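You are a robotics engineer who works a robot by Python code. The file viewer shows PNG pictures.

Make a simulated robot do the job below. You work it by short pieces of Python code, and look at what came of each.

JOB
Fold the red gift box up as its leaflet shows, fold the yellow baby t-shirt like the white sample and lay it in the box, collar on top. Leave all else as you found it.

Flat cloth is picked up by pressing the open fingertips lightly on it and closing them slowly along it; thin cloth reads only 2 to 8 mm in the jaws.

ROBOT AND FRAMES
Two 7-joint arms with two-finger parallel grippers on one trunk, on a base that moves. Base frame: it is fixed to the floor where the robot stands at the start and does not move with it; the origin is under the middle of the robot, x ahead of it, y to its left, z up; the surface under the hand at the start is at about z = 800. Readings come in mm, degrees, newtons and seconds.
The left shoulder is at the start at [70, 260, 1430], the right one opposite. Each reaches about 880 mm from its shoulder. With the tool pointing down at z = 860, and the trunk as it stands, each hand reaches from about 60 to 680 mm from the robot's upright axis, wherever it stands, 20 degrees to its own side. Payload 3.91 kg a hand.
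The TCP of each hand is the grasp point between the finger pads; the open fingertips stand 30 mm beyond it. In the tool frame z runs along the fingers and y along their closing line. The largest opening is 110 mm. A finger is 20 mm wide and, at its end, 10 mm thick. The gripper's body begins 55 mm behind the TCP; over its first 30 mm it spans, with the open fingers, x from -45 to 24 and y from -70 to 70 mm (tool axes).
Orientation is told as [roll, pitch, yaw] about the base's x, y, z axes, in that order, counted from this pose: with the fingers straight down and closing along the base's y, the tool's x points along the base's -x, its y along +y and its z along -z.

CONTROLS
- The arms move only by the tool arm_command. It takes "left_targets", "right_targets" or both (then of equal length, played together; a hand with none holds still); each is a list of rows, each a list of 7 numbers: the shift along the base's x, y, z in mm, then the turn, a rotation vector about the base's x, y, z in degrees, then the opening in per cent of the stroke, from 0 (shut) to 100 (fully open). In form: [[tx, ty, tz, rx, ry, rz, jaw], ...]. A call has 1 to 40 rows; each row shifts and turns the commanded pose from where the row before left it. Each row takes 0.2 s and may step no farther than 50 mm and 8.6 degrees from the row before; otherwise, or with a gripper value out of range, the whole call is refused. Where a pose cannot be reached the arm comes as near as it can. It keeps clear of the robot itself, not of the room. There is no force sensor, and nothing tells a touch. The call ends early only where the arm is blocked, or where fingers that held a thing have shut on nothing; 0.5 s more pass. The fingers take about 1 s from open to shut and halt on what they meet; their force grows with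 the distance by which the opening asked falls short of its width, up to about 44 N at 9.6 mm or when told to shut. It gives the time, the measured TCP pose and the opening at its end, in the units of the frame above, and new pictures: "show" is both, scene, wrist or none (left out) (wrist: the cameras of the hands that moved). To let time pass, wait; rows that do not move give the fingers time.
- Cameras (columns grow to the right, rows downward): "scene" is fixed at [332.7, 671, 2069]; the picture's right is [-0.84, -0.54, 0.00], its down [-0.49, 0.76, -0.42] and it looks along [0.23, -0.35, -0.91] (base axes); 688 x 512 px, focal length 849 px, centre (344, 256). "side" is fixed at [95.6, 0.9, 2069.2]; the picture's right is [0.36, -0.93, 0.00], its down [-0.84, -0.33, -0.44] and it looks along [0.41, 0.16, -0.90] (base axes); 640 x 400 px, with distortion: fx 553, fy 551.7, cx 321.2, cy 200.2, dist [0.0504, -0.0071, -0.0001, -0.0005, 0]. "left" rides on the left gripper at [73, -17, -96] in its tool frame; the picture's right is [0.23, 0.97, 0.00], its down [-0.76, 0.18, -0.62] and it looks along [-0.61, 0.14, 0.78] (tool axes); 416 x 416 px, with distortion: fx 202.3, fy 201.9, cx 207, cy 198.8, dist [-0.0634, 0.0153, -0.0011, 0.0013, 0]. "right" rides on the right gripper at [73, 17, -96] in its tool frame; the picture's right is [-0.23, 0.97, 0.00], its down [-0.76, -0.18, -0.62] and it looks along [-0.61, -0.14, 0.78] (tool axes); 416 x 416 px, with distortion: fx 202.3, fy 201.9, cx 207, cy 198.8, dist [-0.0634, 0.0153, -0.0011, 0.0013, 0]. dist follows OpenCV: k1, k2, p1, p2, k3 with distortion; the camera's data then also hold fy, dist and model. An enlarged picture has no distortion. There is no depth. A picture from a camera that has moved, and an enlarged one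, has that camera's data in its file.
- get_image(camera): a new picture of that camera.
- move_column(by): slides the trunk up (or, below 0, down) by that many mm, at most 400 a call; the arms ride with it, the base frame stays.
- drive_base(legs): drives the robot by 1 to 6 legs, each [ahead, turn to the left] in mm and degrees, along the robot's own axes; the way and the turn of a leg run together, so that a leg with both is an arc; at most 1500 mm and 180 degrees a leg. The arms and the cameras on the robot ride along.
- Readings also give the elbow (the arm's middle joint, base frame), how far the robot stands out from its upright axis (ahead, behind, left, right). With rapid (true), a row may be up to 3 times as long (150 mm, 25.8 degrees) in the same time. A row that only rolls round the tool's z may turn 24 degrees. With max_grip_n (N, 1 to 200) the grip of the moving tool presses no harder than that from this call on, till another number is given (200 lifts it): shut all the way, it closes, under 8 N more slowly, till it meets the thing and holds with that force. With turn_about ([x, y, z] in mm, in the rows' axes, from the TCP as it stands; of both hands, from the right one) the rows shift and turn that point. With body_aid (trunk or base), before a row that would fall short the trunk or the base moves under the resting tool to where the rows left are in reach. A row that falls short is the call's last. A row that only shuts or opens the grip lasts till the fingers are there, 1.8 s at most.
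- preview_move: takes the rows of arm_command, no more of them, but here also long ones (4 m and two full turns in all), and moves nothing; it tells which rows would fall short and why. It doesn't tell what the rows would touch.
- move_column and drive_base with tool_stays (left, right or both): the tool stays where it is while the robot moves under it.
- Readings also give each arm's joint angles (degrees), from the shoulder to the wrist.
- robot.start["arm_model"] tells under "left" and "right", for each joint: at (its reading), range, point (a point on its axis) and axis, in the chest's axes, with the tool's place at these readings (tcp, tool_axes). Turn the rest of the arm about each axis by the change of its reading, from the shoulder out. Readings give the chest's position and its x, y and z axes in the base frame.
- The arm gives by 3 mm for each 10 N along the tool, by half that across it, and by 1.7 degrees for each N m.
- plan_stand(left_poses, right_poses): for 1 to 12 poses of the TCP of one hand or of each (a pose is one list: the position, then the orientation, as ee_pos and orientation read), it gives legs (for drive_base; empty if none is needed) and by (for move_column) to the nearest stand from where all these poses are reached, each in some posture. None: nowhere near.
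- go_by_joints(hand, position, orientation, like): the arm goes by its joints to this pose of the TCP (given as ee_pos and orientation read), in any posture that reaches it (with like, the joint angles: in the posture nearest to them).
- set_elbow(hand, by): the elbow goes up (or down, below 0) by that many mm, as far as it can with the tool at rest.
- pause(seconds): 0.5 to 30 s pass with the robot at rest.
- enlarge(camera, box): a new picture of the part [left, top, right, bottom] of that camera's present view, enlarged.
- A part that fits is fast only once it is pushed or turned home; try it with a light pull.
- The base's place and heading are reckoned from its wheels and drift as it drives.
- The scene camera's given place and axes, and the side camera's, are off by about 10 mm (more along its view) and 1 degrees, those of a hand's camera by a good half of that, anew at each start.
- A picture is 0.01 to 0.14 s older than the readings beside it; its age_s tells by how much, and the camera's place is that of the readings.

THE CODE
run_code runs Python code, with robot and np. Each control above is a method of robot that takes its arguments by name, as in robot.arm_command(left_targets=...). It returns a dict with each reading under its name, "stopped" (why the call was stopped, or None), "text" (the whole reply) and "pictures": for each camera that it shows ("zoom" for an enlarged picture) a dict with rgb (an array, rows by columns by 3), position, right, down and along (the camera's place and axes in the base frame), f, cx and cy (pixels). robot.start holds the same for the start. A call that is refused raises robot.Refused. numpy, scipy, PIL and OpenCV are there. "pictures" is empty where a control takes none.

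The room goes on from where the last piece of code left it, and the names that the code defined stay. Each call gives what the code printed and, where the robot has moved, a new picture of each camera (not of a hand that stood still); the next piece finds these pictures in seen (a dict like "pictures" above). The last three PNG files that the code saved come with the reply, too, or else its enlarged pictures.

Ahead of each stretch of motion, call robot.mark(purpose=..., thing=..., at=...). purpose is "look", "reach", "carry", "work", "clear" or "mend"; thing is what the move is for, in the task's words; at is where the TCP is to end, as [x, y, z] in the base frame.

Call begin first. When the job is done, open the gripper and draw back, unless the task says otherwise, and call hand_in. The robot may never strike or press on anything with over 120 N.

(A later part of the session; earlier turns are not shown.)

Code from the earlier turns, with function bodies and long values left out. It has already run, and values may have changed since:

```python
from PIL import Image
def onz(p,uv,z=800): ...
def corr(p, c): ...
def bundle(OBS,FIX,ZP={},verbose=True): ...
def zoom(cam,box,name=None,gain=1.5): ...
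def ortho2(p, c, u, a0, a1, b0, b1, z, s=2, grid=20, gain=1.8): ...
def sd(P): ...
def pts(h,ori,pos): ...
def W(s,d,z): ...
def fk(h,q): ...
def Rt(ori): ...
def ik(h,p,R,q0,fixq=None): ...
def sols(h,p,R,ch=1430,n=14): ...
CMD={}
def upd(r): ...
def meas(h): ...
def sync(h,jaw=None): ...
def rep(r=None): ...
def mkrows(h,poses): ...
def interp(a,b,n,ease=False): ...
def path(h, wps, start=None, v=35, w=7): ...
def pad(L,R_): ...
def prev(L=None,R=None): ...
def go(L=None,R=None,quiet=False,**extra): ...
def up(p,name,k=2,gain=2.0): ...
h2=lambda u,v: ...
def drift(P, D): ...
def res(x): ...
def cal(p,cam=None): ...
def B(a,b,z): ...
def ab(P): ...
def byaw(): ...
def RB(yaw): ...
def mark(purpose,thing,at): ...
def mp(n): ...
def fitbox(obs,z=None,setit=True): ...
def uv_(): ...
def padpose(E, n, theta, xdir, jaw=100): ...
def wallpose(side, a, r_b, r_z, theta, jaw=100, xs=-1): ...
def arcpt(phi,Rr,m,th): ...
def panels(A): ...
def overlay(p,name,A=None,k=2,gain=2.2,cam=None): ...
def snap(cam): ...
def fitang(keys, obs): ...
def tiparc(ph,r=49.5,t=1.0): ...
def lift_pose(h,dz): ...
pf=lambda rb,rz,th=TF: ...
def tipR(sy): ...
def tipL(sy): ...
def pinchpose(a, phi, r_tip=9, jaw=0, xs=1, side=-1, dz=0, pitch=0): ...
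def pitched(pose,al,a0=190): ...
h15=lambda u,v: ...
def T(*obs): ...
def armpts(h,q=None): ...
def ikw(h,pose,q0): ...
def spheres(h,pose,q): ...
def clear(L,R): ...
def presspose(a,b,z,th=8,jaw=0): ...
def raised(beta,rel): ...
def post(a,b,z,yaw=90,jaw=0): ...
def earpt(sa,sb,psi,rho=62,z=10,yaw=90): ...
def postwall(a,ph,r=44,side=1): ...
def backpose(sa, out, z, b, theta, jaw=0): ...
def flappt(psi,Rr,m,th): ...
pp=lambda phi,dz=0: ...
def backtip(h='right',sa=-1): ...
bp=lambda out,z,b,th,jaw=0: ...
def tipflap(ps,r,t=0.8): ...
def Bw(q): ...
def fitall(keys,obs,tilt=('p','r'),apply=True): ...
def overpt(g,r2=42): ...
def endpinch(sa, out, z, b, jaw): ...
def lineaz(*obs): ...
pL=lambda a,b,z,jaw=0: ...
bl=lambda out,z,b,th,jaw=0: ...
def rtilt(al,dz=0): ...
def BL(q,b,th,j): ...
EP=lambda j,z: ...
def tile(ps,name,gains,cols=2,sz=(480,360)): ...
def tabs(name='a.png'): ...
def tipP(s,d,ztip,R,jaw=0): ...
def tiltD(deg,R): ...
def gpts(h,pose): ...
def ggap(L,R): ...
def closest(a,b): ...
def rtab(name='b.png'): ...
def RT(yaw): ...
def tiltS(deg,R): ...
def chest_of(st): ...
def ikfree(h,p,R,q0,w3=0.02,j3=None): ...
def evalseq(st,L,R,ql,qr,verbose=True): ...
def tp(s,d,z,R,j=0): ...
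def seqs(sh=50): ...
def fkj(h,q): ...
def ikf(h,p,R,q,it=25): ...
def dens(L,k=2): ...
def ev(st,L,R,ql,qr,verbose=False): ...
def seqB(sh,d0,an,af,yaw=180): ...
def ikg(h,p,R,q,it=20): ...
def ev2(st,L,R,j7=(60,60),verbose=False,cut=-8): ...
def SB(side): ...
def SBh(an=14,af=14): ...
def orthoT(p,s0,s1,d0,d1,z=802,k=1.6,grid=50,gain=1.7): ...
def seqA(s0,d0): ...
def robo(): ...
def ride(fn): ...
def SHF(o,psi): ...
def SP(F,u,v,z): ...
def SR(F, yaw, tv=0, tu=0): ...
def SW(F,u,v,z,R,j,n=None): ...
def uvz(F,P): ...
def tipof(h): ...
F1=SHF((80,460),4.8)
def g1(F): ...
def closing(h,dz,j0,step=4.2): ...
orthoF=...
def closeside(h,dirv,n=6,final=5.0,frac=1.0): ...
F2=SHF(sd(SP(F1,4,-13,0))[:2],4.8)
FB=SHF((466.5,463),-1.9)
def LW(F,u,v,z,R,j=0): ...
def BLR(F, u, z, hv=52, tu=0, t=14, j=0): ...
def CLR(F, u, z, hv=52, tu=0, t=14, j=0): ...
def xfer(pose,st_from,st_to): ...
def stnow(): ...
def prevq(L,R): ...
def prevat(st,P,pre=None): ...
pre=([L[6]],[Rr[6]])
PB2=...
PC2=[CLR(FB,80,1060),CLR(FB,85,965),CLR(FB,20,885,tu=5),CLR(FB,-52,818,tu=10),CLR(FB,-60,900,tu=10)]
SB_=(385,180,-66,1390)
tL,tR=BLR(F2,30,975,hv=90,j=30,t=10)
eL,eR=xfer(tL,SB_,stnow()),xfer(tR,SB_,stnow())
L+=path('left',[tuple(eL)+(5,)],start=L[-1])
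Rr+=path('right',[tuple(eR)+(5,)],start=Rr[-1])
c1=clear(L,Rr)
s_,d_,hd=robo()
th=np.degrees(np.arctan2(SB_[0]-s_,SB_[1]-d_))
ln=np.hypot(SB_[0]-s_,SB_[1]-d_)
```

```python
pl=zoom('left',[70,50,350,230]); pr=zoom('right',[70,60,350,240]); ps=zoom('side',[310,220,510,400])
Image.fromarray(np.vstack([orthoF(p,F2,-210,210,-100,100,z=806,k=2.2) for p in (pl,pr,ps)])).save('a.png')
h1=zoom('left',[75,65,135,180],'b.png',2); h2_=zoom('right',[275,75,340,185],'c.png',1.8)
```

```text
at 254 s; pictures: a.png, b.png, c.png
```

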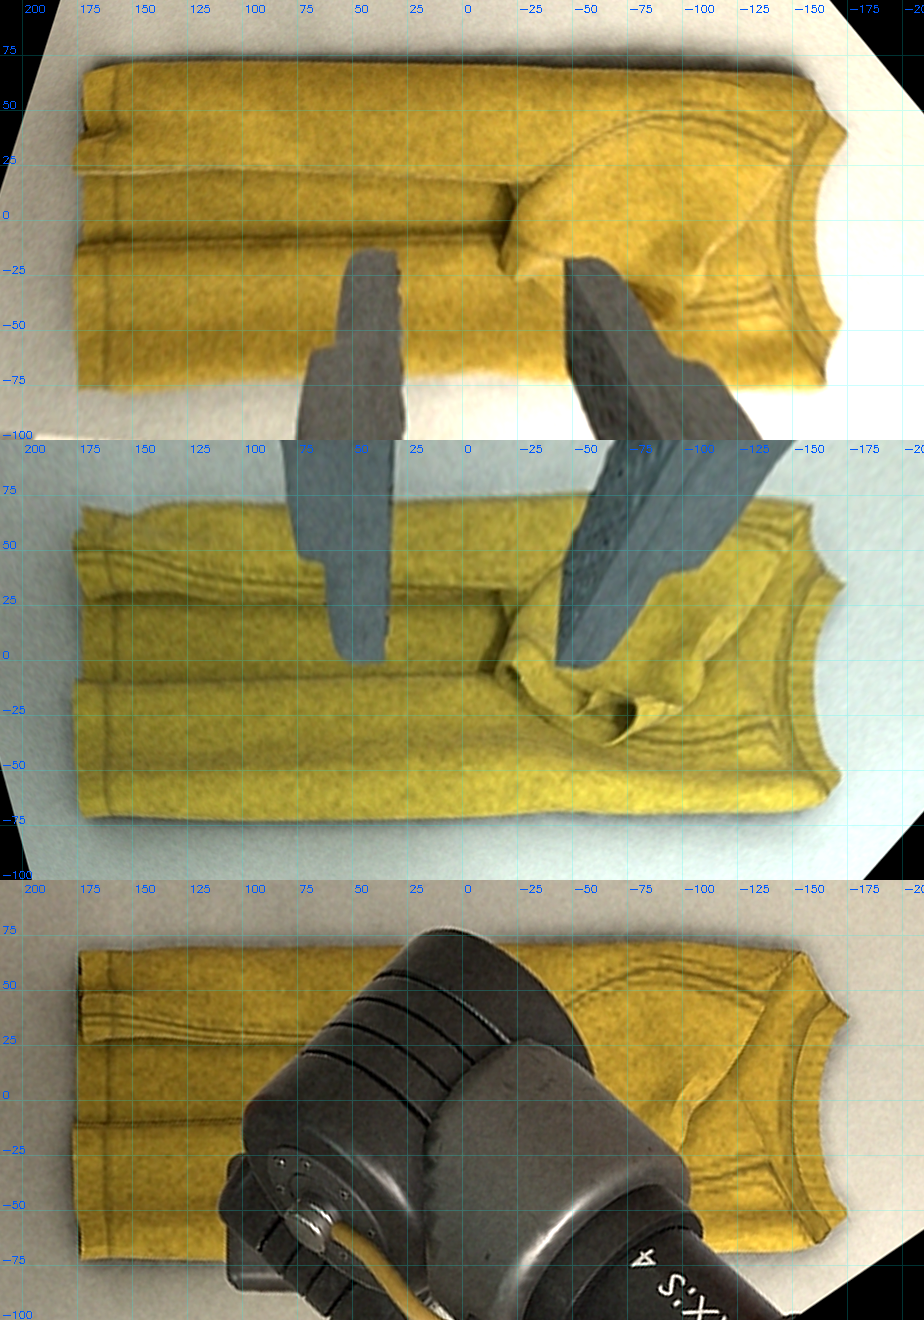

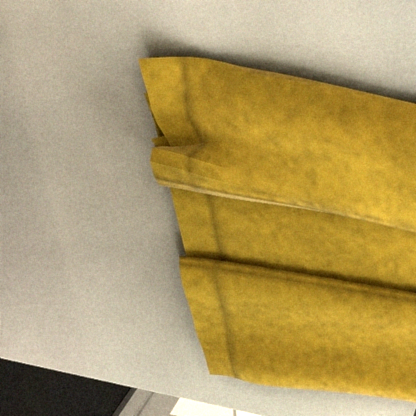

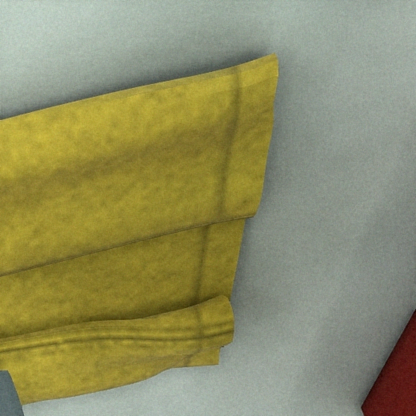

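```python
def BW(F,u,z,n,hv=50,tu=0,t=11,j=0,vo=0):
    return SW(F,u,hv+vo,z,SR(F,180,-t,tu),j,n),SW(F,u,-hv+vo,z,SR(F,0,t,tu),j,n)
def two(ws,start=None):
    return path('left',[w[0] for w in ws],start=start and start[0]),path('right',[w[1] for w in ws],start=start and start[1])
L,Rr=two([BW(F2,135,860,4,hv=56,j=32),BW(F2,151,825,2,j=32),BW(F2,151,808,2,j=32),BW(F2,151,801.2,2,j=32)])
ARC=[(137.5,801.2,1,0),(132,830,2,0),(100,880,2,3),(50,912,2,7),(0,918,2,11),(-50,902,2,15),(-92,865,2,19),(-112,830,2,22)]
L2,R2=two([BW(F2,u,z,n,tu=tu) for u,z,n,tu in ARC],start=(L[-1],Rr[-1]))
print(ggap(L+L2,Rr+R2)); c1=clear(L+L2,Rr+R2); ok=prev(L+L2,Rr+R2)
```

```text
[96, 80, 63, 47, 41, 35, 35, 35, 35, 35, 35, 35, 35, 35, 35, 35, 35, 35, 35, 35, 35, 35, 35, 35, 35]
gap [105, 88, 72, 56, 50, 44, 44, 44, 44, 44, 44, 44, 44, 44, 44, 44, 44, 44, 44, 44, 44, 44, 44, 44, 44] end q [  71    1 -119   39  -72   28   24] [  68   -6 -109   50  -58   17   79]
preview: every row is in reach
at 254 s; pictures: scene, side
```

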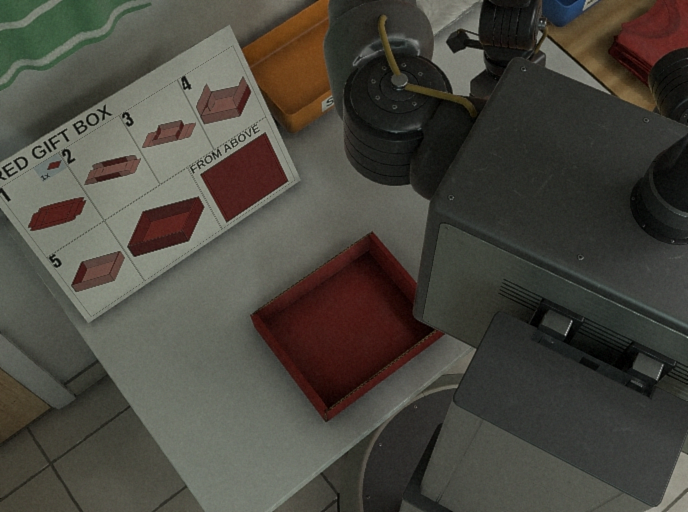

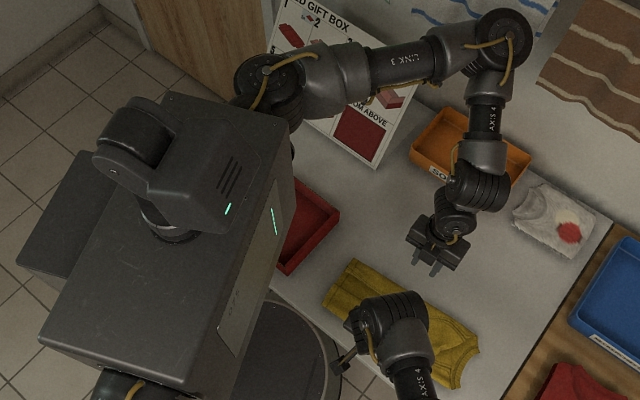

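```python
mark('reach','yellow baby t-shirt: hem',L[-1][0])
go(L,Rr)
a=zoom('left',[130,90,290,250],'a.png',2); b=zoom('right',[130,90,290,250],'b.png',1.7)
print(uvz(F2,tipof('left')),uvz(F2,tipof('right')))
```

```text
left sdz [238.3 489.1 834.6] err(s,d,z) [ 0.2 -0.9  1.8] rot err [-0.1 -0.4  0.2] grip 35.7 q [61, 42, -125, 121, -38, -38, 44]
right sdz [229.4 377.5 835.4] err(s,d,z) [ 0.7 -0.6  2.6] rot err [-0.2 -0.1  0. ] grip 33.6 q [50, -17, -113, 89, -68, -44, 121]
[151.3  49.3 802.9] [151.7 -50.4 803.8]
at 257 s; pictures: scene, right, left, side, a.png, b.png
```

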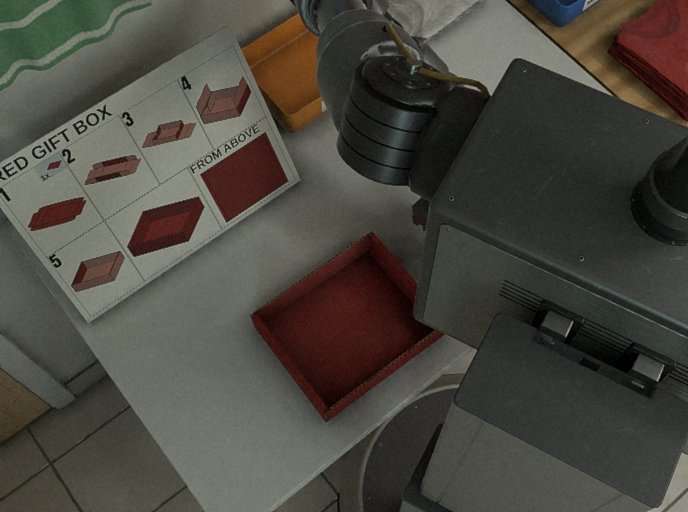

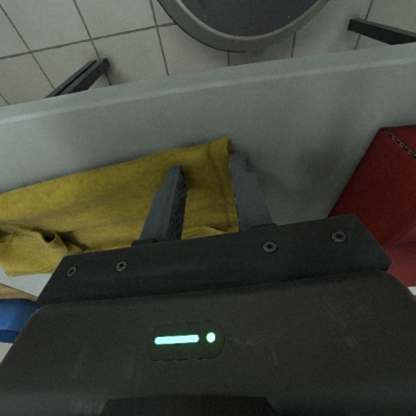

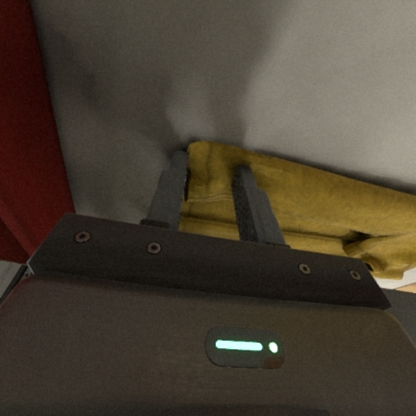

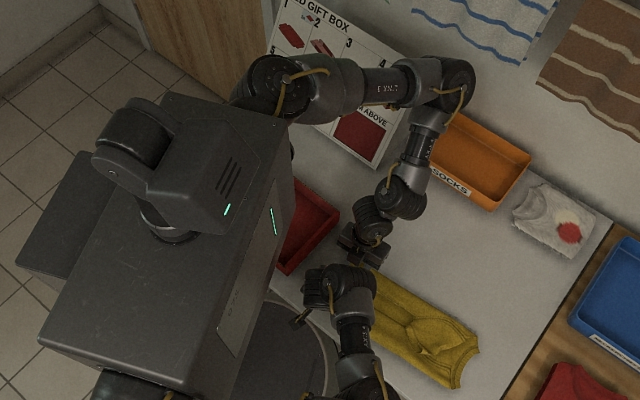

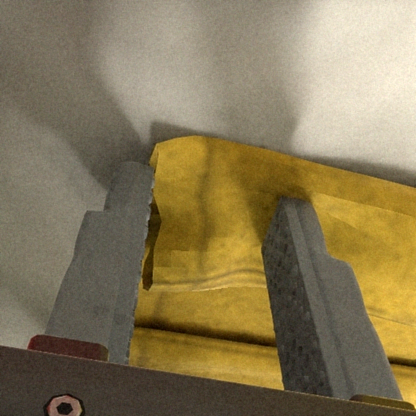

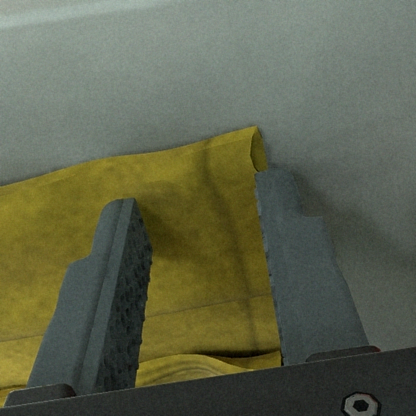

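```python
a=zoom('left',[160,132,210,200],'a.png',2.6); b=zoom('right',[210,130,260,190],'b.png',2.2)
for p_,uvs in((a,[(0,0)]),): pass
print([uvz(F2,onz(cal(zoom('right',[130,90,290,250])),np.array(uv),z)) for uv,z in [((257,127),806),((256,176),802),((278,362),803)]])
```

```text
[array([173.1, -76.5, 806. ]), array([170.9, -58.2, 802. ]), array([167.4,  40.8, 803. ])]
at 257 s; pictures: a.png, b.png
```

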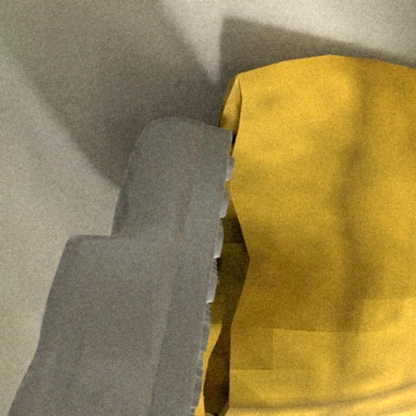

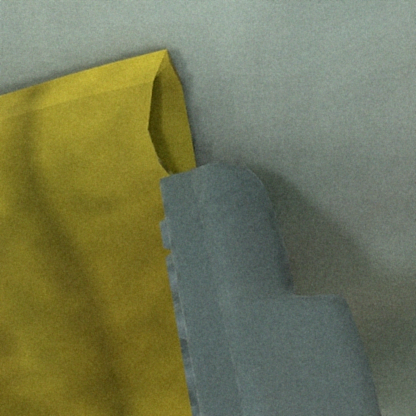

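```python
mark('work','yellow baby t-shirt: pinch the hem',CMD['left'][0])
go(closeside('left',-F2['u'],6,final=7),closeside('right',-F2['u'],6,final=7))
a=zoom('left',[150,110,270,230],'a.png',2.2); b=zoom('right',[150,110,270,230],'b.png',1.9)
print(uvz(F2,tipof('left')),uvz(F2,tipof('right')))
ps=zoom('side',[310,220,510,400]); Image.fromarray(orthoF(ps,F2,-210,210,-100,100,z=806,k=2.2)).save('c.png')
```

```text
left sdz [225.4 490.3 834.6] err(s,d,z) [ 1.4 -0.9  1.8] rot err [0.1 0.2 0.1] grip 7.2 q [62, 41, -124, 120, -39, -35, 44]
right sdz [216.7 379.1 835.5] err(s,d,z) [ 2.1 -0.2  2.7] rot err [-0.1 -0.2  0.3] grip 4.8 q [51, -16, -112, 89, -67, -43, 119]
[138.4  49.1 803. ] [139.  -49.9 803.9]
at 259 s; pictures: scene, right, left, side, a.png, b.png, c.png
```

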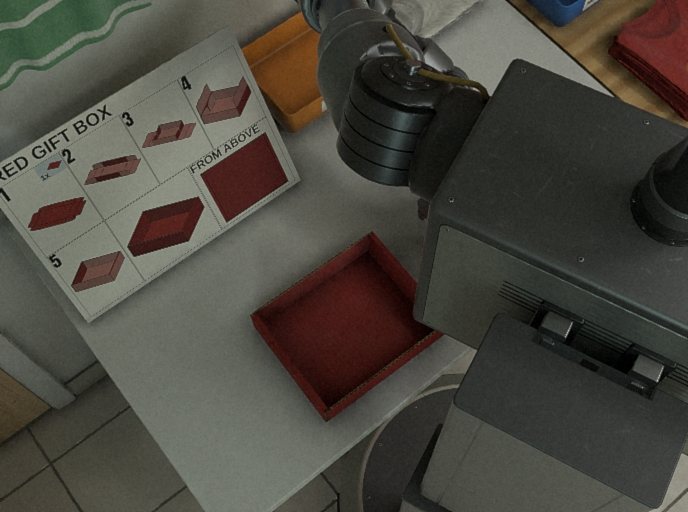

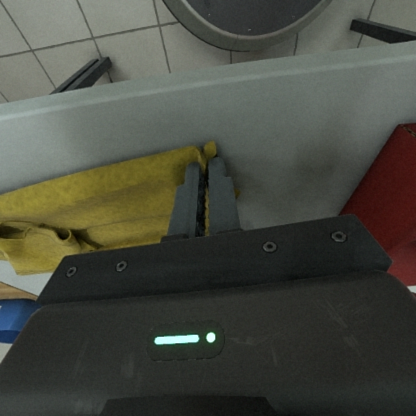

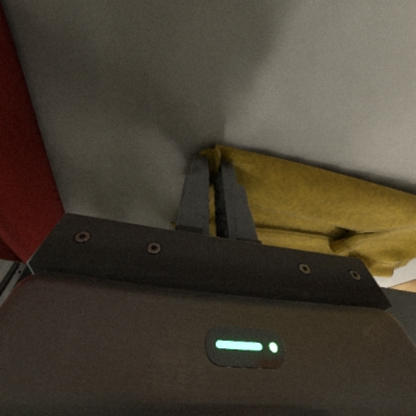

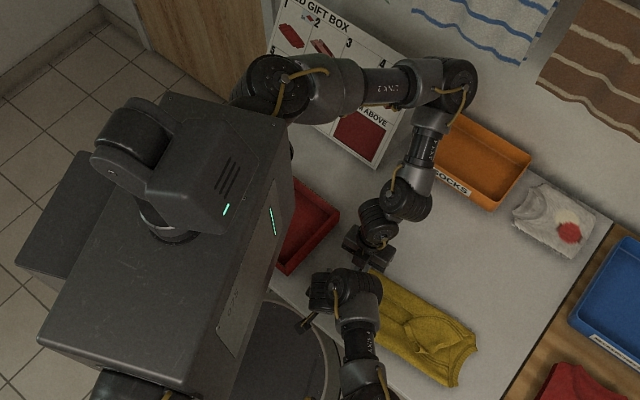

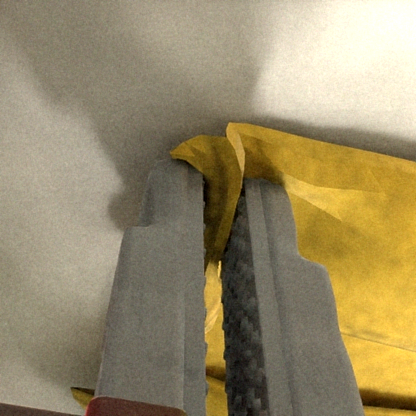

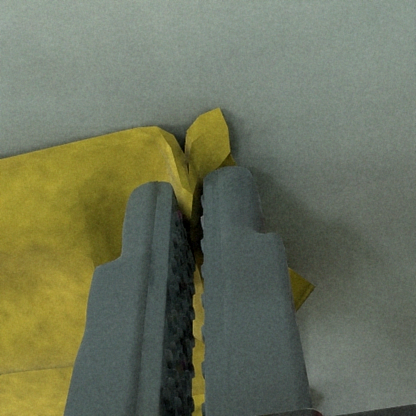

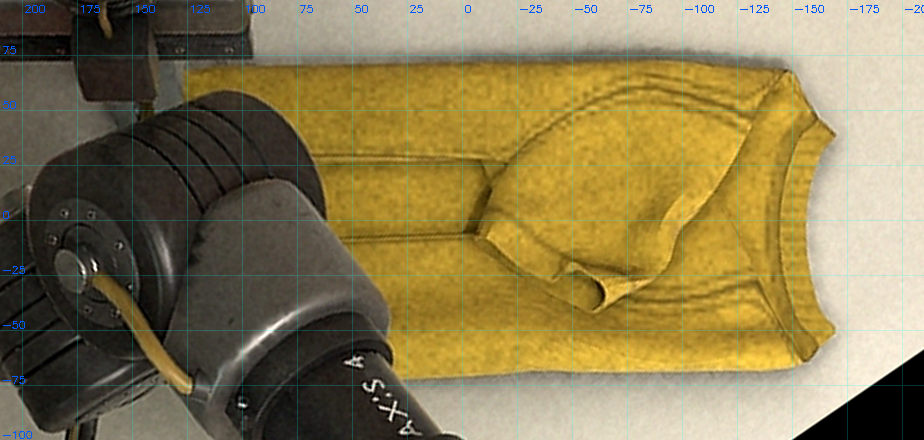

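```python
ARC=[(134,828,2,0),(104,876,2,3),(56,908,2,7),(6,914,2,11),(-44,898,2,15),(-84,863,2,19),(-103,832,2,22)]
L2,R2=two([BW(F2,u,z,n,tu=tu) for u,z,n,tu in ARC])
if prev(L2,R2):
    mark('work','yellow baby t-shirt: fold in half',L2[-1][0])
    go(L2,R2)
    a=zoom('left',[20,60,330,290],'a.png',2.0); b=zoom('right',[100,60,400,290],'b.png',1.7)
    ps=zoom('side',[330,240,530,400]); Image.fromarray(orthoF(ps,F2,-210,110,-100,100,z=812,k=2.4)).save('c.png')
```

```text
preview: every row is in reach
left sdz [-28.2 509.8 862.8] err(s,d,z) [-1.4 -2.5  1.5] rot err [-0.  -0.3 -0. ] grip 6.9 q [76, 4, -128, 52, -61, 32, 37]
right sdz [-37.9 399.2 861.7] err(s,d,z) [-1.7 -1.2  0.4] rot err [-0.   0.2  0.3] grip 4.5 q [67, -5, -106, 52, -60, 14, 78]
at 263 s; pictures: scene, right, left, side, a.png, b.png, c.png
```

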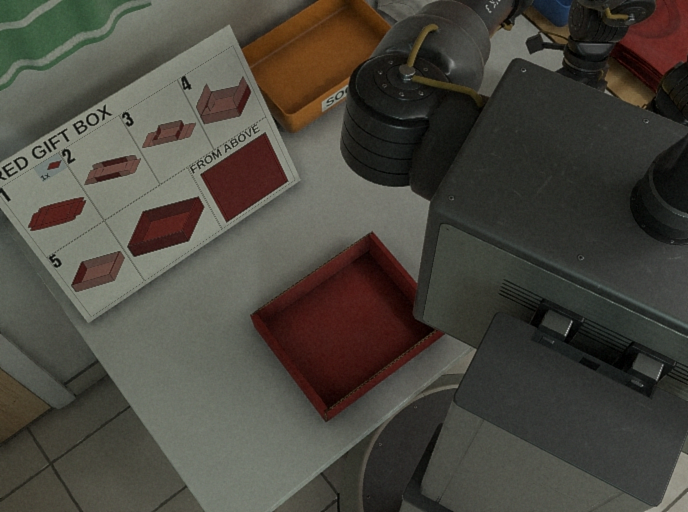

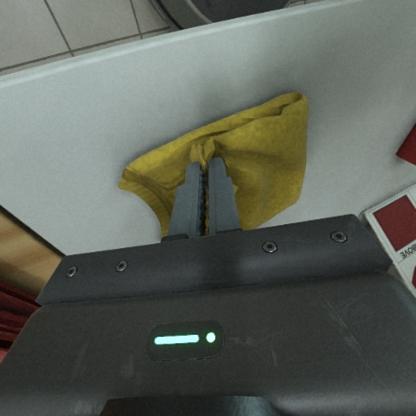

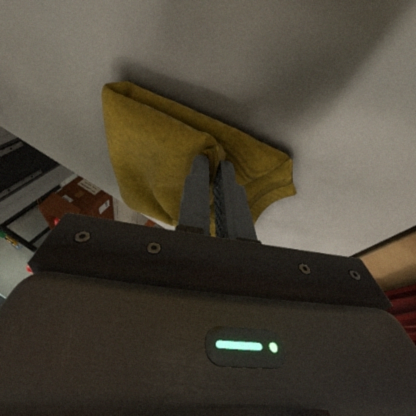

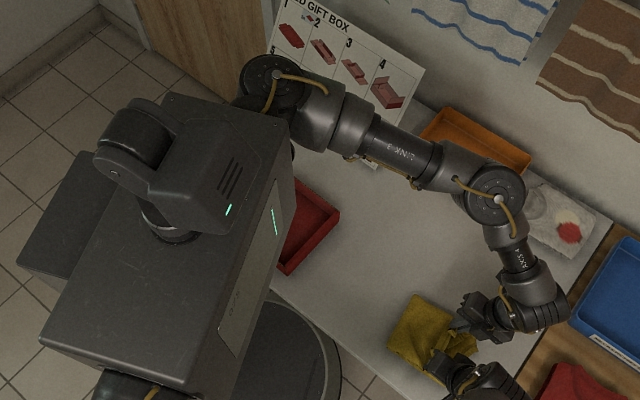

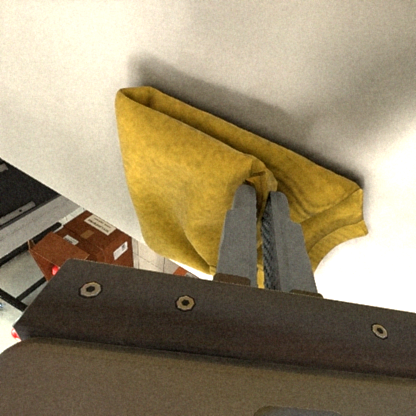

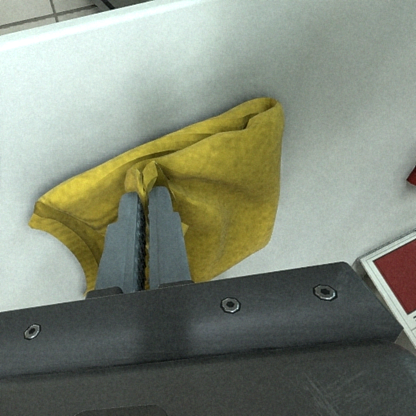

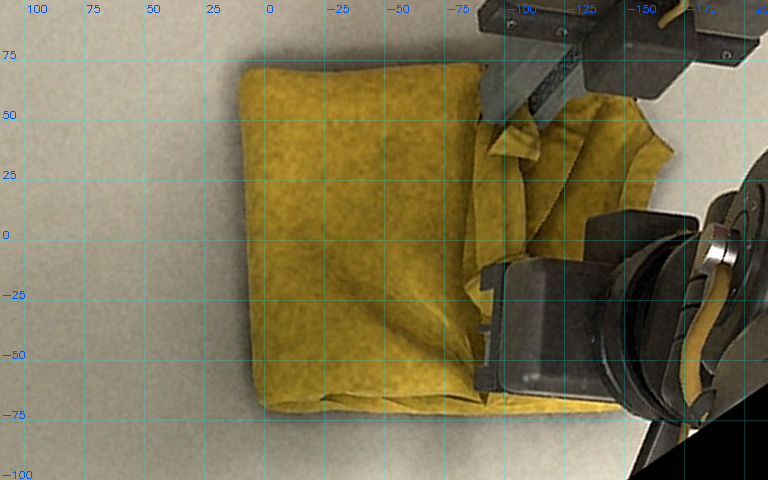

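```python
ws=[BW(F2,-107,829,1,tu=22),BW(F2,-114,828,1,tu=19,j=18),BW(F2,-122,828,1,tu=15,j=33),BW(F2,-133,829,1,tu=13,j=37),BW(F2,-148,842,2,tu=12,j=40),BW(F2,-140,885,2,tu=6,j=40),BW(F2,-40,905,4,tu=-14,j=40,hv=54),BW(F2,25,880,3,tu=-30,j=40,hv=54)]
L,Rr=two(ws)
L2,R2=two([BW(F2,5,840,2,tu=-38,j=40,hv=52),BW(F2,-5,815,2,tu=-38,j=40,hv=52),BW(F2,-15,815,2,tu=-38,j=0,hv=52),BW(F2,-40,900,3,tu=-20,hv=52),BW(F2,-80,990,4,tu=0,hv=52)],start=(L[-1],Rr[-1]))
print(ggap(L+L2,Rr+R2)); c1=clear(L+L2,Rr+R2); ok=prev(L+L2,Rr+R2)
if ok and c1>15:
    mark('clear','yellow baby t-shirt',L[-1][0])
    go(L,Rr)
    a=zoom('left',[100,0,416,260],'a.png',2.0); b=zoom('right',[0,0,316,260],'b.png',1.7)
    ps=zoom('side',[330,240,530,400]); Image.fromarray(orthoF(ps,F2,-210,110,-100,100,z=812,k=2.4)).save('c.png')
```

```text
[35, 35, 35, 35, 35, 35, 35, 35, 37, 39, 41, 43, 43, 43, 43, 41, 39, 39, 39, 39, 39, 39, 39, 39, 39, 39, 39, 39]
gap [44, 44, 44, 44, 44, 44, 44, 44, 46, 48, 50, 52, 52, 52, 52, 50, 48, 48, 48, 48, 48, 48, 48, 48, 48, 48, 48, 48] end q [ 101   25 -128  110  -46    4   63] [ 101   -8 -124  101  -45   -2  125]
preview: right hand would fall short: row 15, 16, 17 (row 15: joint 2, 5 at its end (1 is at the shoulder); short by 27.0 mm and 6.0 degrees; another posture of the arm reaches the last pose; with body_aid the robot looks for a place from which the rows are in reach)
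at 263 s; pictures: scene, side
```

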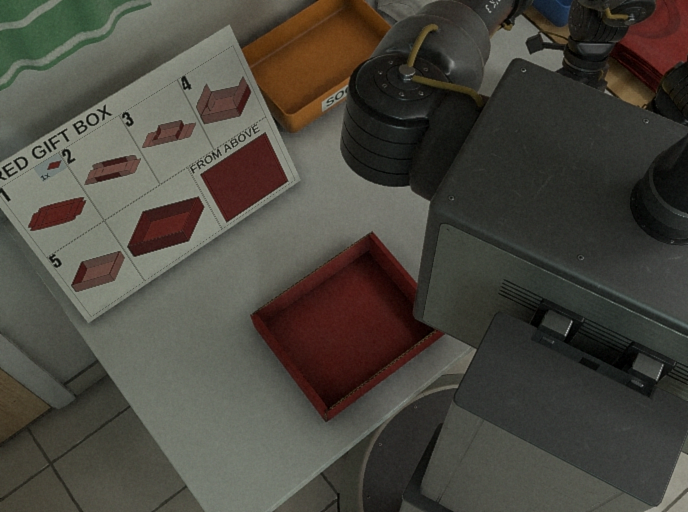

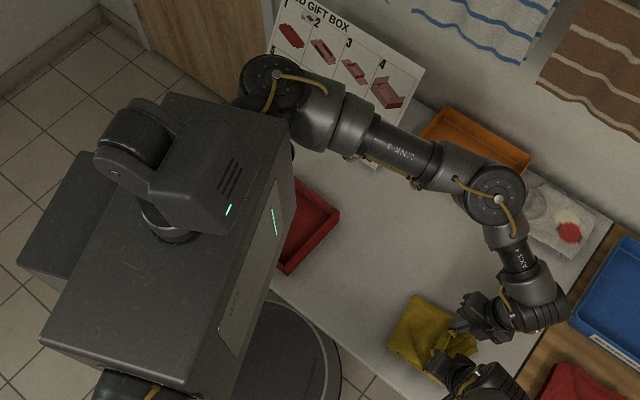

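```python
ws=ws[:6]+[BW(F2,-15,895,4,tu=-8,j=40,hv=54)]
L,Rr=two(ws)
if prev(L,Rr):
    mark('clear','yellow baby t-shirt',L[-1][0])
    go(L,Rr)
    a=zoom('left',[130,20,416,260],'a.png',2.0); b=zoom('right',[0,20,286,260],'b.png',1.7)
    ps=zoom('side',[330,240,530,400]); Image.fromarray(orthoF(ps,F2,-210,110,-100,100,z=812,k=2.4)).save('c.png')
```

```text
preview: every row is in reach
left sdz [ 77.2 505.9 926.7] err(s,d,z) [-0.1 -1.7  0.4] rot err [ 0.2 -0.2  0.2] grip 43.5 q [80, 35, -119, 117, -47, -24, 54]
right sdz [ 67.2 385.7 926.7] err(s,d,z) [-0.1 -2.   0.4] rot err [ 0.2 -0.2 -0.1] grip 44.1 q [72, -9, -109, 99, -72, -32, 123]
at 267 s; pictures: scene, right, left, side, a.png, b.png, c.png
```

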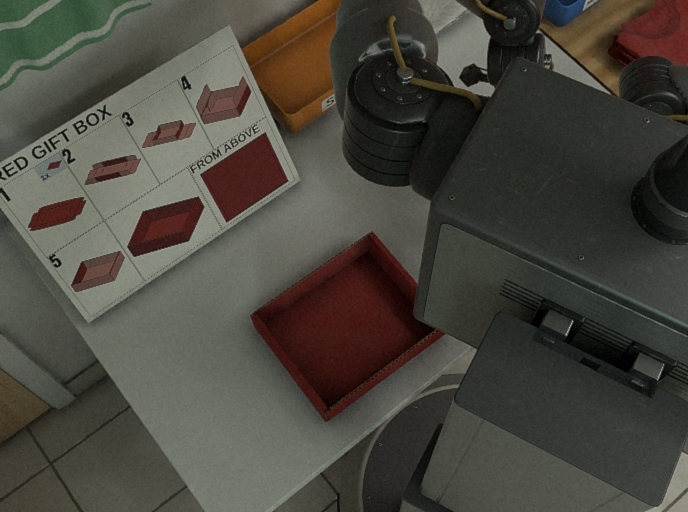

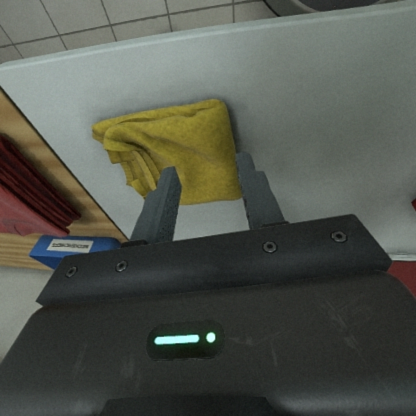

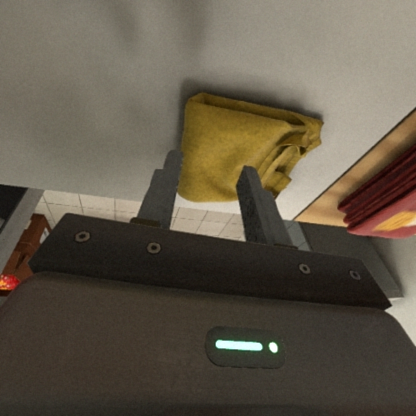

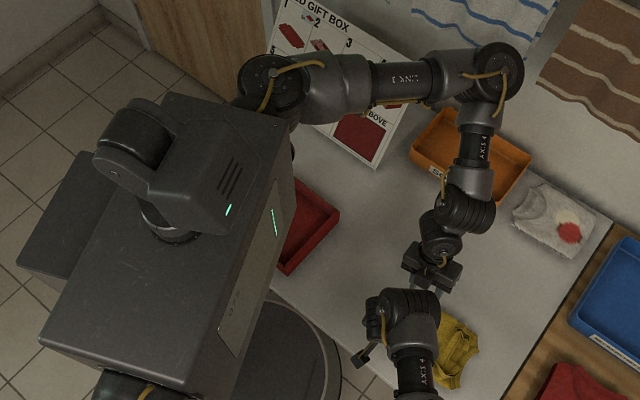

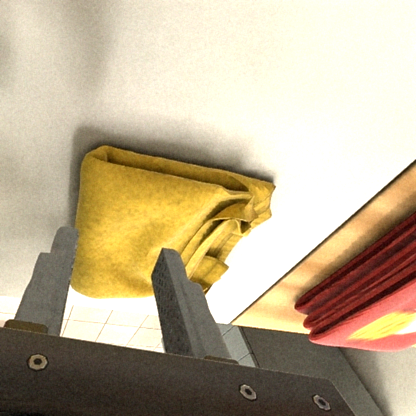

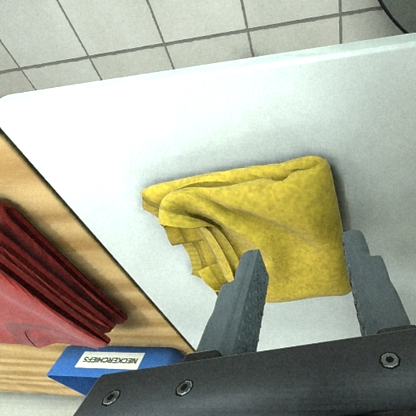

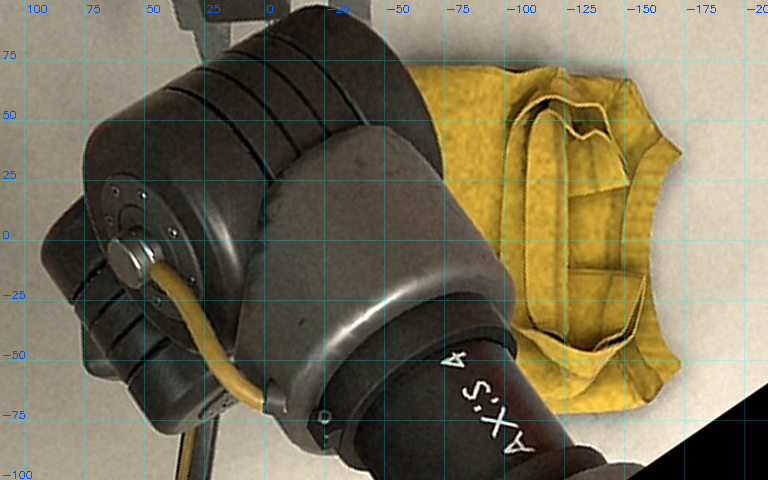

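```python
a=zoom('left',[165,80,265,210],'a.png',2.0); b=zoom('right',[155,85,255,215],'b.png',1.7)
Image.fromarray(np.vstack([np.hstack([orthoF(p,F2,-190,40,-100,100,z=z_,k=2.2) for p in (snap('left'),snap('right'))]) for z_ in (803,818)])).save('c.png')
```

```text
at 267 s; pictures: a.png, b.png, c.png
```

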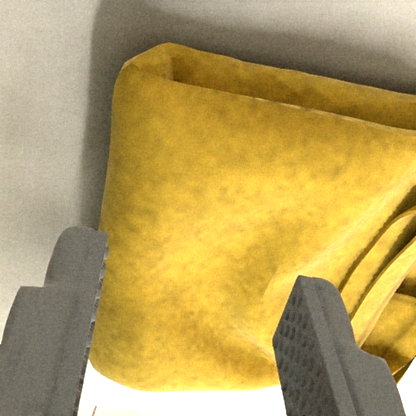

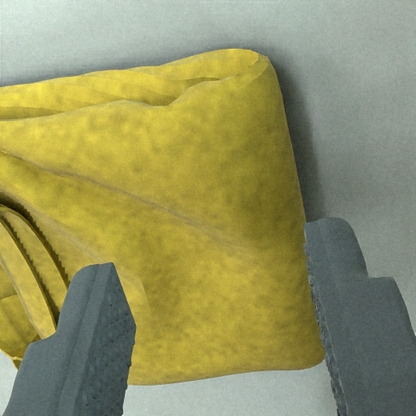

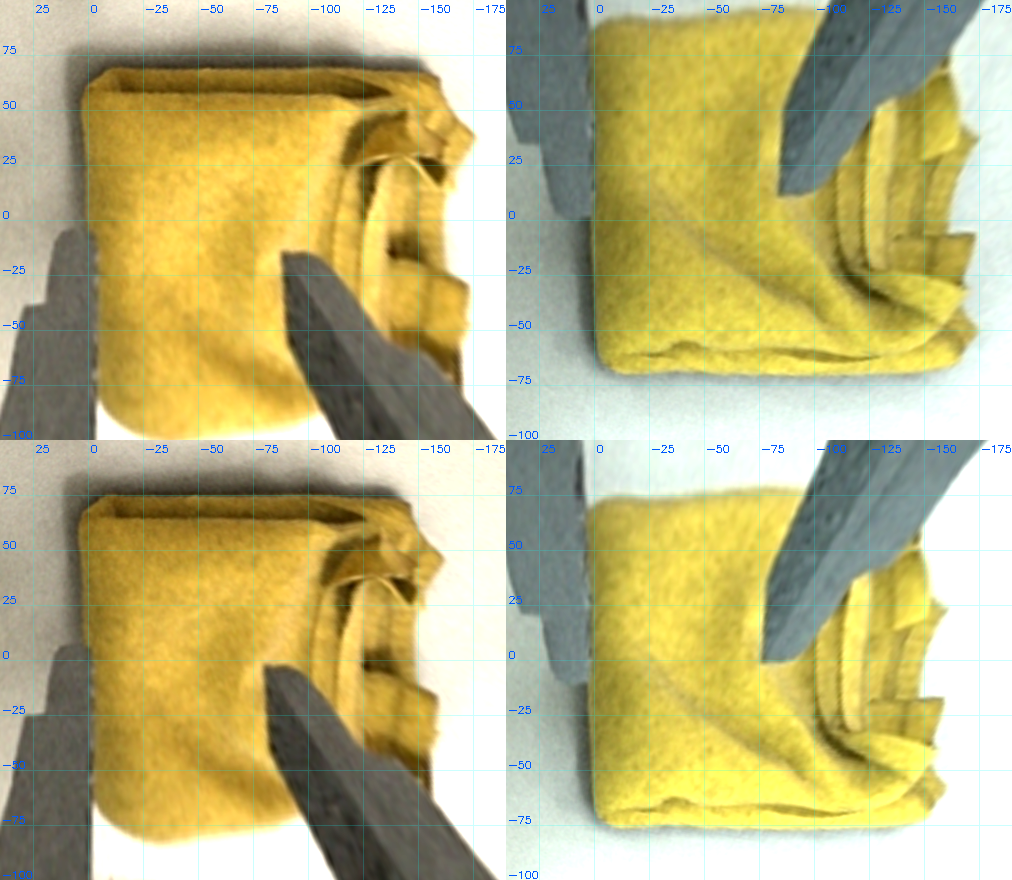

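```python
th=32
def PW(du,z,n,j,tu=-th,hv=52):
    return SW(F2,3+du,hv+1,z,SR(F2,180,-11,tu),j,n),SW(F2,-1+du,-hv+1,z,SR(F2,0,11,tu),j,n)
app=[PW(-12,862,2,32,-18),PW(-11,832,2,29,-29),PW(-12.6,814.0,2,29),PW(-15.5,814.0,1,29)]
L,Rr=two(app)
lift=[PW(-5,807.5,3,0),PW(-10,835,2,0,-28),PW(-40,920,3,0,-12),PW(-60,1000,3,0,0),PW(-70,1060,2,0,0)]
L2,R2=two(lift,start=(L[-1],Rr[-1]))
print(ggap(L+L2,Rr+R2)); c1=clear(L+L2,Rr+R2); ok=prev(L+L2,Rr+R2)
PC2=[CLR(FB,-70,1060,t=11),CLR(FB,-92,985,t=11),CLR(FB,-30,915,tu=-5,t=11),CLR(FB,62,822,tu=-12,t=11),CLR(FB,70,900,tu=-10,t=11)]
pre=([L2[-1]],[R2[-1]])
for st in [(220,190,50,1367),(200,190,50,1367),(180,190,50,1367),(160,190,52,1367),(180,170,45,1367),(200,190,45,1400),(150,190,58,1367),(130,190,55,1367)]:
    print(st,round(ev2(st,*zip(*PC2),cut=-99)),prevat(st,PC2,pre)[:200])
```

```text
[41, 39, 39, 39, 39, 39, 39, 39, 39, 39, 39, 39, 39, 39, 39, 39, 39, 39, 39, 39]
gap [50, 48, 48, 48, 48, 48, 48, 48, 48, 48, 48, 48, 48, 48, 48, 48, 48, 48, 48, 48] end q [ 107   30 -119  117  -55    8   67] [ 106   -5 -114  106  -53    2  129]
preview: every row is in reach
(220, 190, 50, 1367) -12 left hand would fall short: row 2, 3 (row 2: joint 7 at its end (1 is at the shoulder); short by 33.0 mm and 6.0 degrees; the last pose is in reach with the trunk moved by -350.0 mm; with body_aid the
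(200, 190, 50, 1367) -9 left hand would fall short: row 2, 3 (row 2: joint 7 at its end (1 is at the shoulder); short by 23.0 mm and 5.0 degrees; another posture of the arm reaches the last pose; with body_aid the robot look
(180, 190, 50, 1367) -5 left hand would fall short: row 2, 3 (row 2: joint 7 at its end (1 is at the shoulder); short by 12.0 mm and 3.0 degrees; another posture of the arm reaches the last pose; with body_aid the robot look
(160, 190, 52, 1367) 1 every row is in reach
(180, 170, 45, 1367) -7 left hand would fall short: row 2, 3 (row 2: joint 7 at its end (1 is at the shoulder); short by 16.0 mm and 4.0 degrees; another posture of the arm reaches the last pose; with body_aid the robot look
(200, 190, 45, 1400) -13 left hand would fall short: row 2, 3 (row 2: joint 7 at its end (1 is at the shoulder); short by 28.0 mm and 7.0 degrees; another posture of the arm reaches the last pose; with body_aid the robot look
(150, 190, 58, 1367) 9 every row is in reach
(130, 190, 55, 1367) 4 every row is in reach
at 267 s; pictures: scene, side
```

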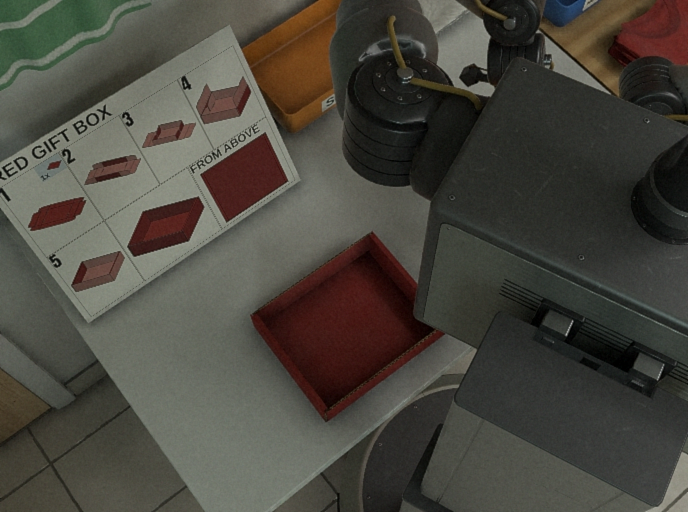

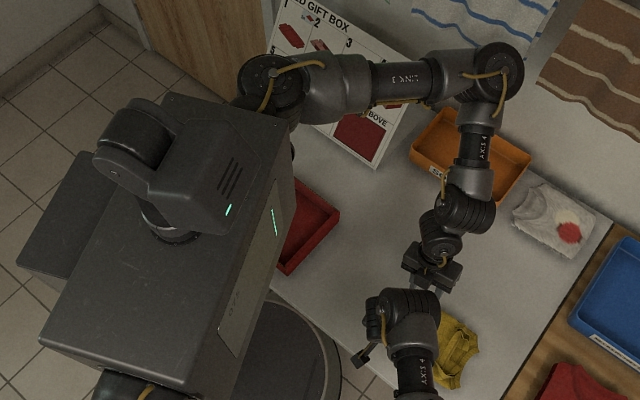

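```python
mark('reach','folded yellow t-shirt',L[-1][0])
go(L,Rr)
a=zoom('left',[140,100,290,250],'a.png',2.2); b=zoom('right',[130,100,280,250],'b.png',1.9)
print(uvz(F2,tipof('left')),uvz(F2,tipof('right')))
```

```text
left sdz [ 91.2 503.2 841.8] err(s,d,z) [-0.9 -2.1  1. ] rot err [ 0.3 -0.2 -0. ] grip 32.4 q [55, 44, -121, 113, 4, -44, 4]
right sdz [ 77.5 388.6 841.1] err(s,d,z) [-0.9 -1.2  0.3] rot err [-0.1 -0.2  0.2] grip 32.1 q [55, -19, -119, 80, -80, -63, 125]
[-13.   50.9 814.9] [-17.3 -52.1 814.3]
at 270 s; pictures: scene, right, left, side, a.png, b.png
```

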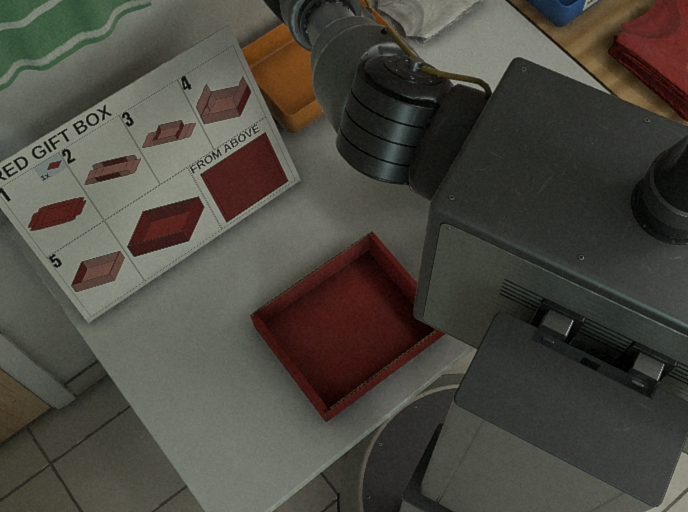

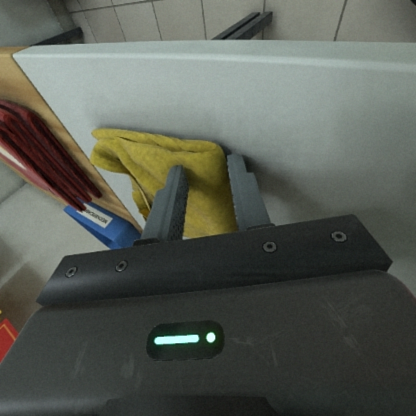

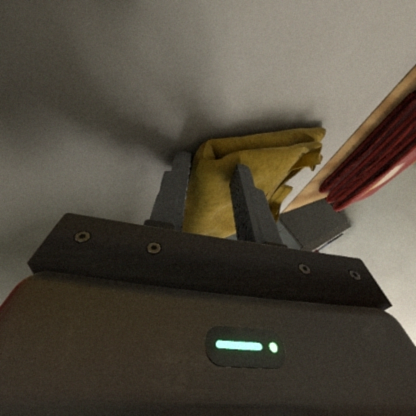

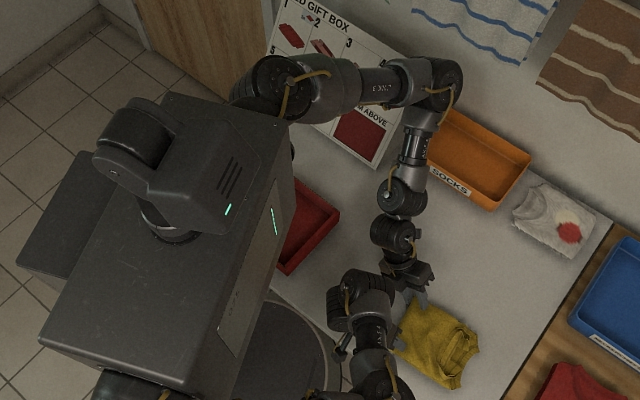

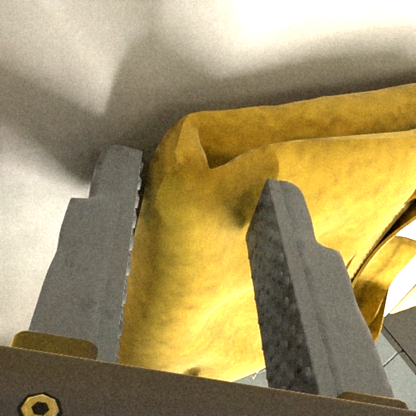

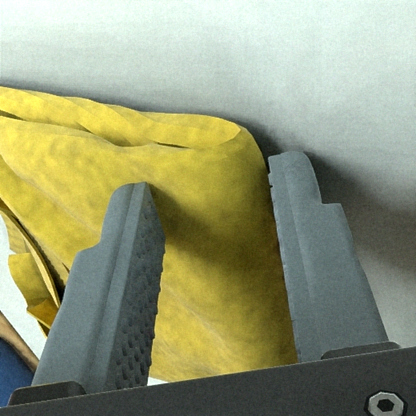

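```python
ws=[]
for i,w in enumerate([27,22,17,12,7]):
    p1u=-2-0.9*(i+1); ws.append(PW(p1u-w/2*np.cos(np.radians(th)),805.2+w/2*np.sin(np.radians(th)),1,w/1.1 if w>8 else 0))
ws.append(ws[-1])
L,Rr=two(ws)
mark('work','folded yellow t-shirt: pinch the fold',L[-1][0])
go(L,Rr)
a=zoom('left',[150,100,280,230],'a.png',2.2); b=zoom('right',[140,100,270,230],'b.png',1.9)
print(uvz(F2,tipof('left')),uvz(F2,tipof('right')))
c=zoom('side',[370,270,500,400],'c.png',1.7)
```

```text
left sdz [ 97.  502.3 836.2] err(s,d,z) [-1.1 -2.5  2.3] rot err [-0.2  0.2  0.1] grip 7.2 q [54, 44, -122, 112, 7, -44, 1]
right sdz [ 82.8 388.  836.2] err(s,d,z) [-1.6 -1.2  2.3] rot err [-0.3  0.2  0.1] grip 7.8 q [54, -20, -119, 79, -80, -63, 125]
[ -7.5  50.4 809.5] [-12.1 -52.4 809.5]
at 272 s; pictures: scene, right, left, side, a.png, b.png, c.png
```

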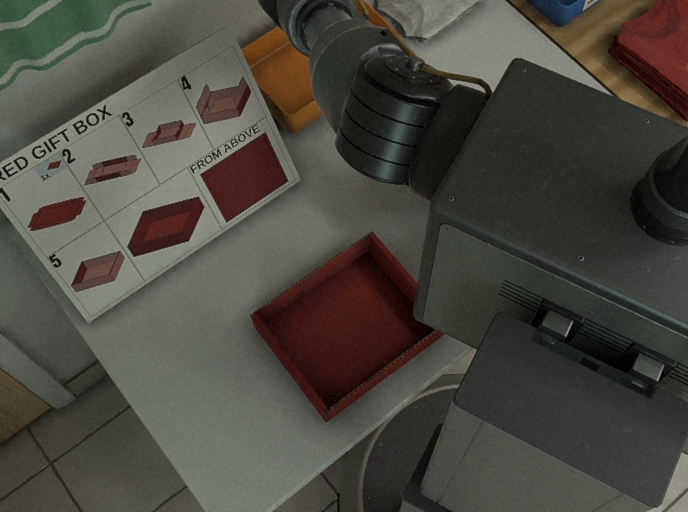

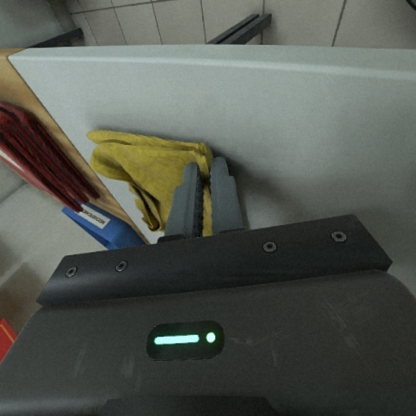

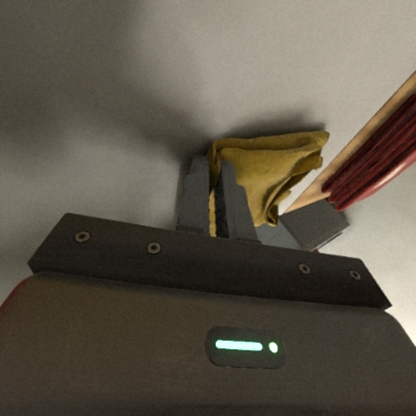

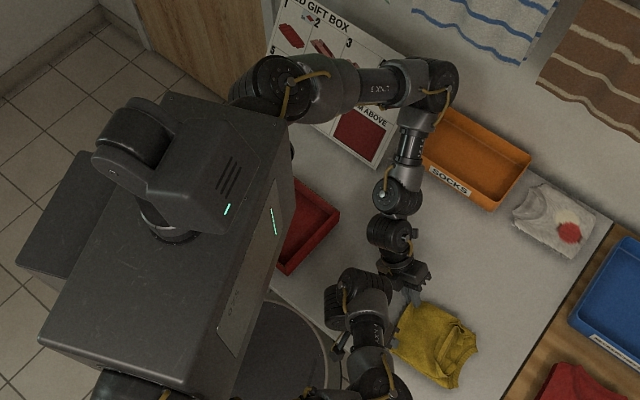

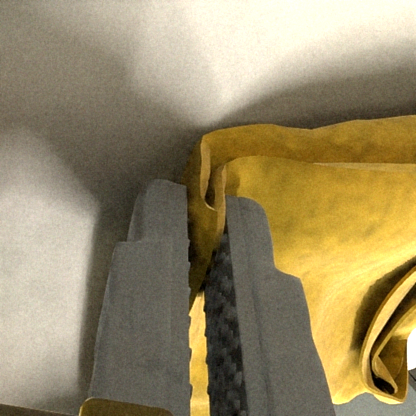

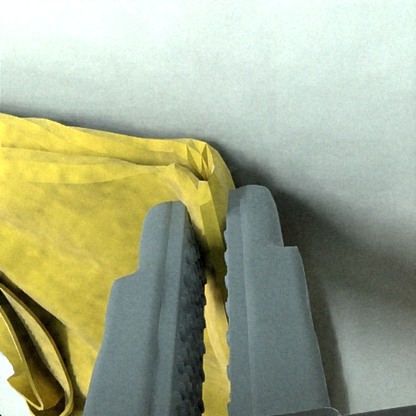

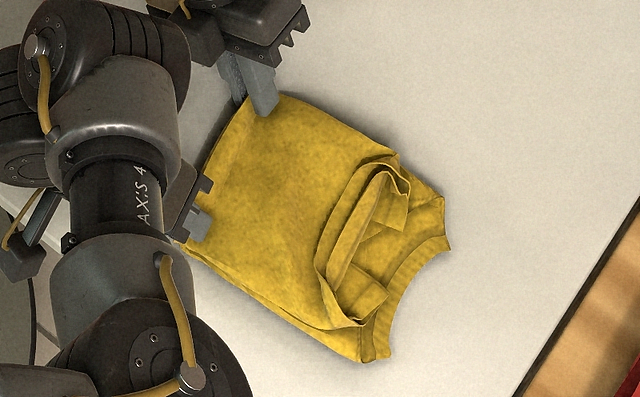

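```python
lift=[PW(-14,835,2,0,-28),PW(-40,915,4,0,-13),PW(-60,995,4,0,0),PW(-70,1050,3,0,0)]
L,Rr=two(lift)
if prev(L,Rr):
    mark('carry','folded yellow t-shirt',SP(FB,62,0,854))
    go(L,Rr)
    a=zoom('left',[130,60,300,250],'a.png',2.2); b=zoom('right',[120,60,290,250],'b.png',1.9); c=zoom('side',[400,240,560,400],'c.png',1.7)
```

```text
preview: every row is in reach
left sdz [  19.8  508.3 1082.8] err(s,d,z) [-1.3 -3.   1.2] rot err [-0.1 -0.2  0.1] grip 6.9 q [100, 31, -111, 116, -62, 6, 66]
right sdz [   6.4  393.9 1082.2] err(s,d,z) [-1.  -1.8  0.6] rot err [0.1 0.1 0.4] grip 6.9 q [94, -2, -100, 104, -70, -5, 122]
at 277 s; pictures: scene, right, left, side, a.png, b.png, c.png
```

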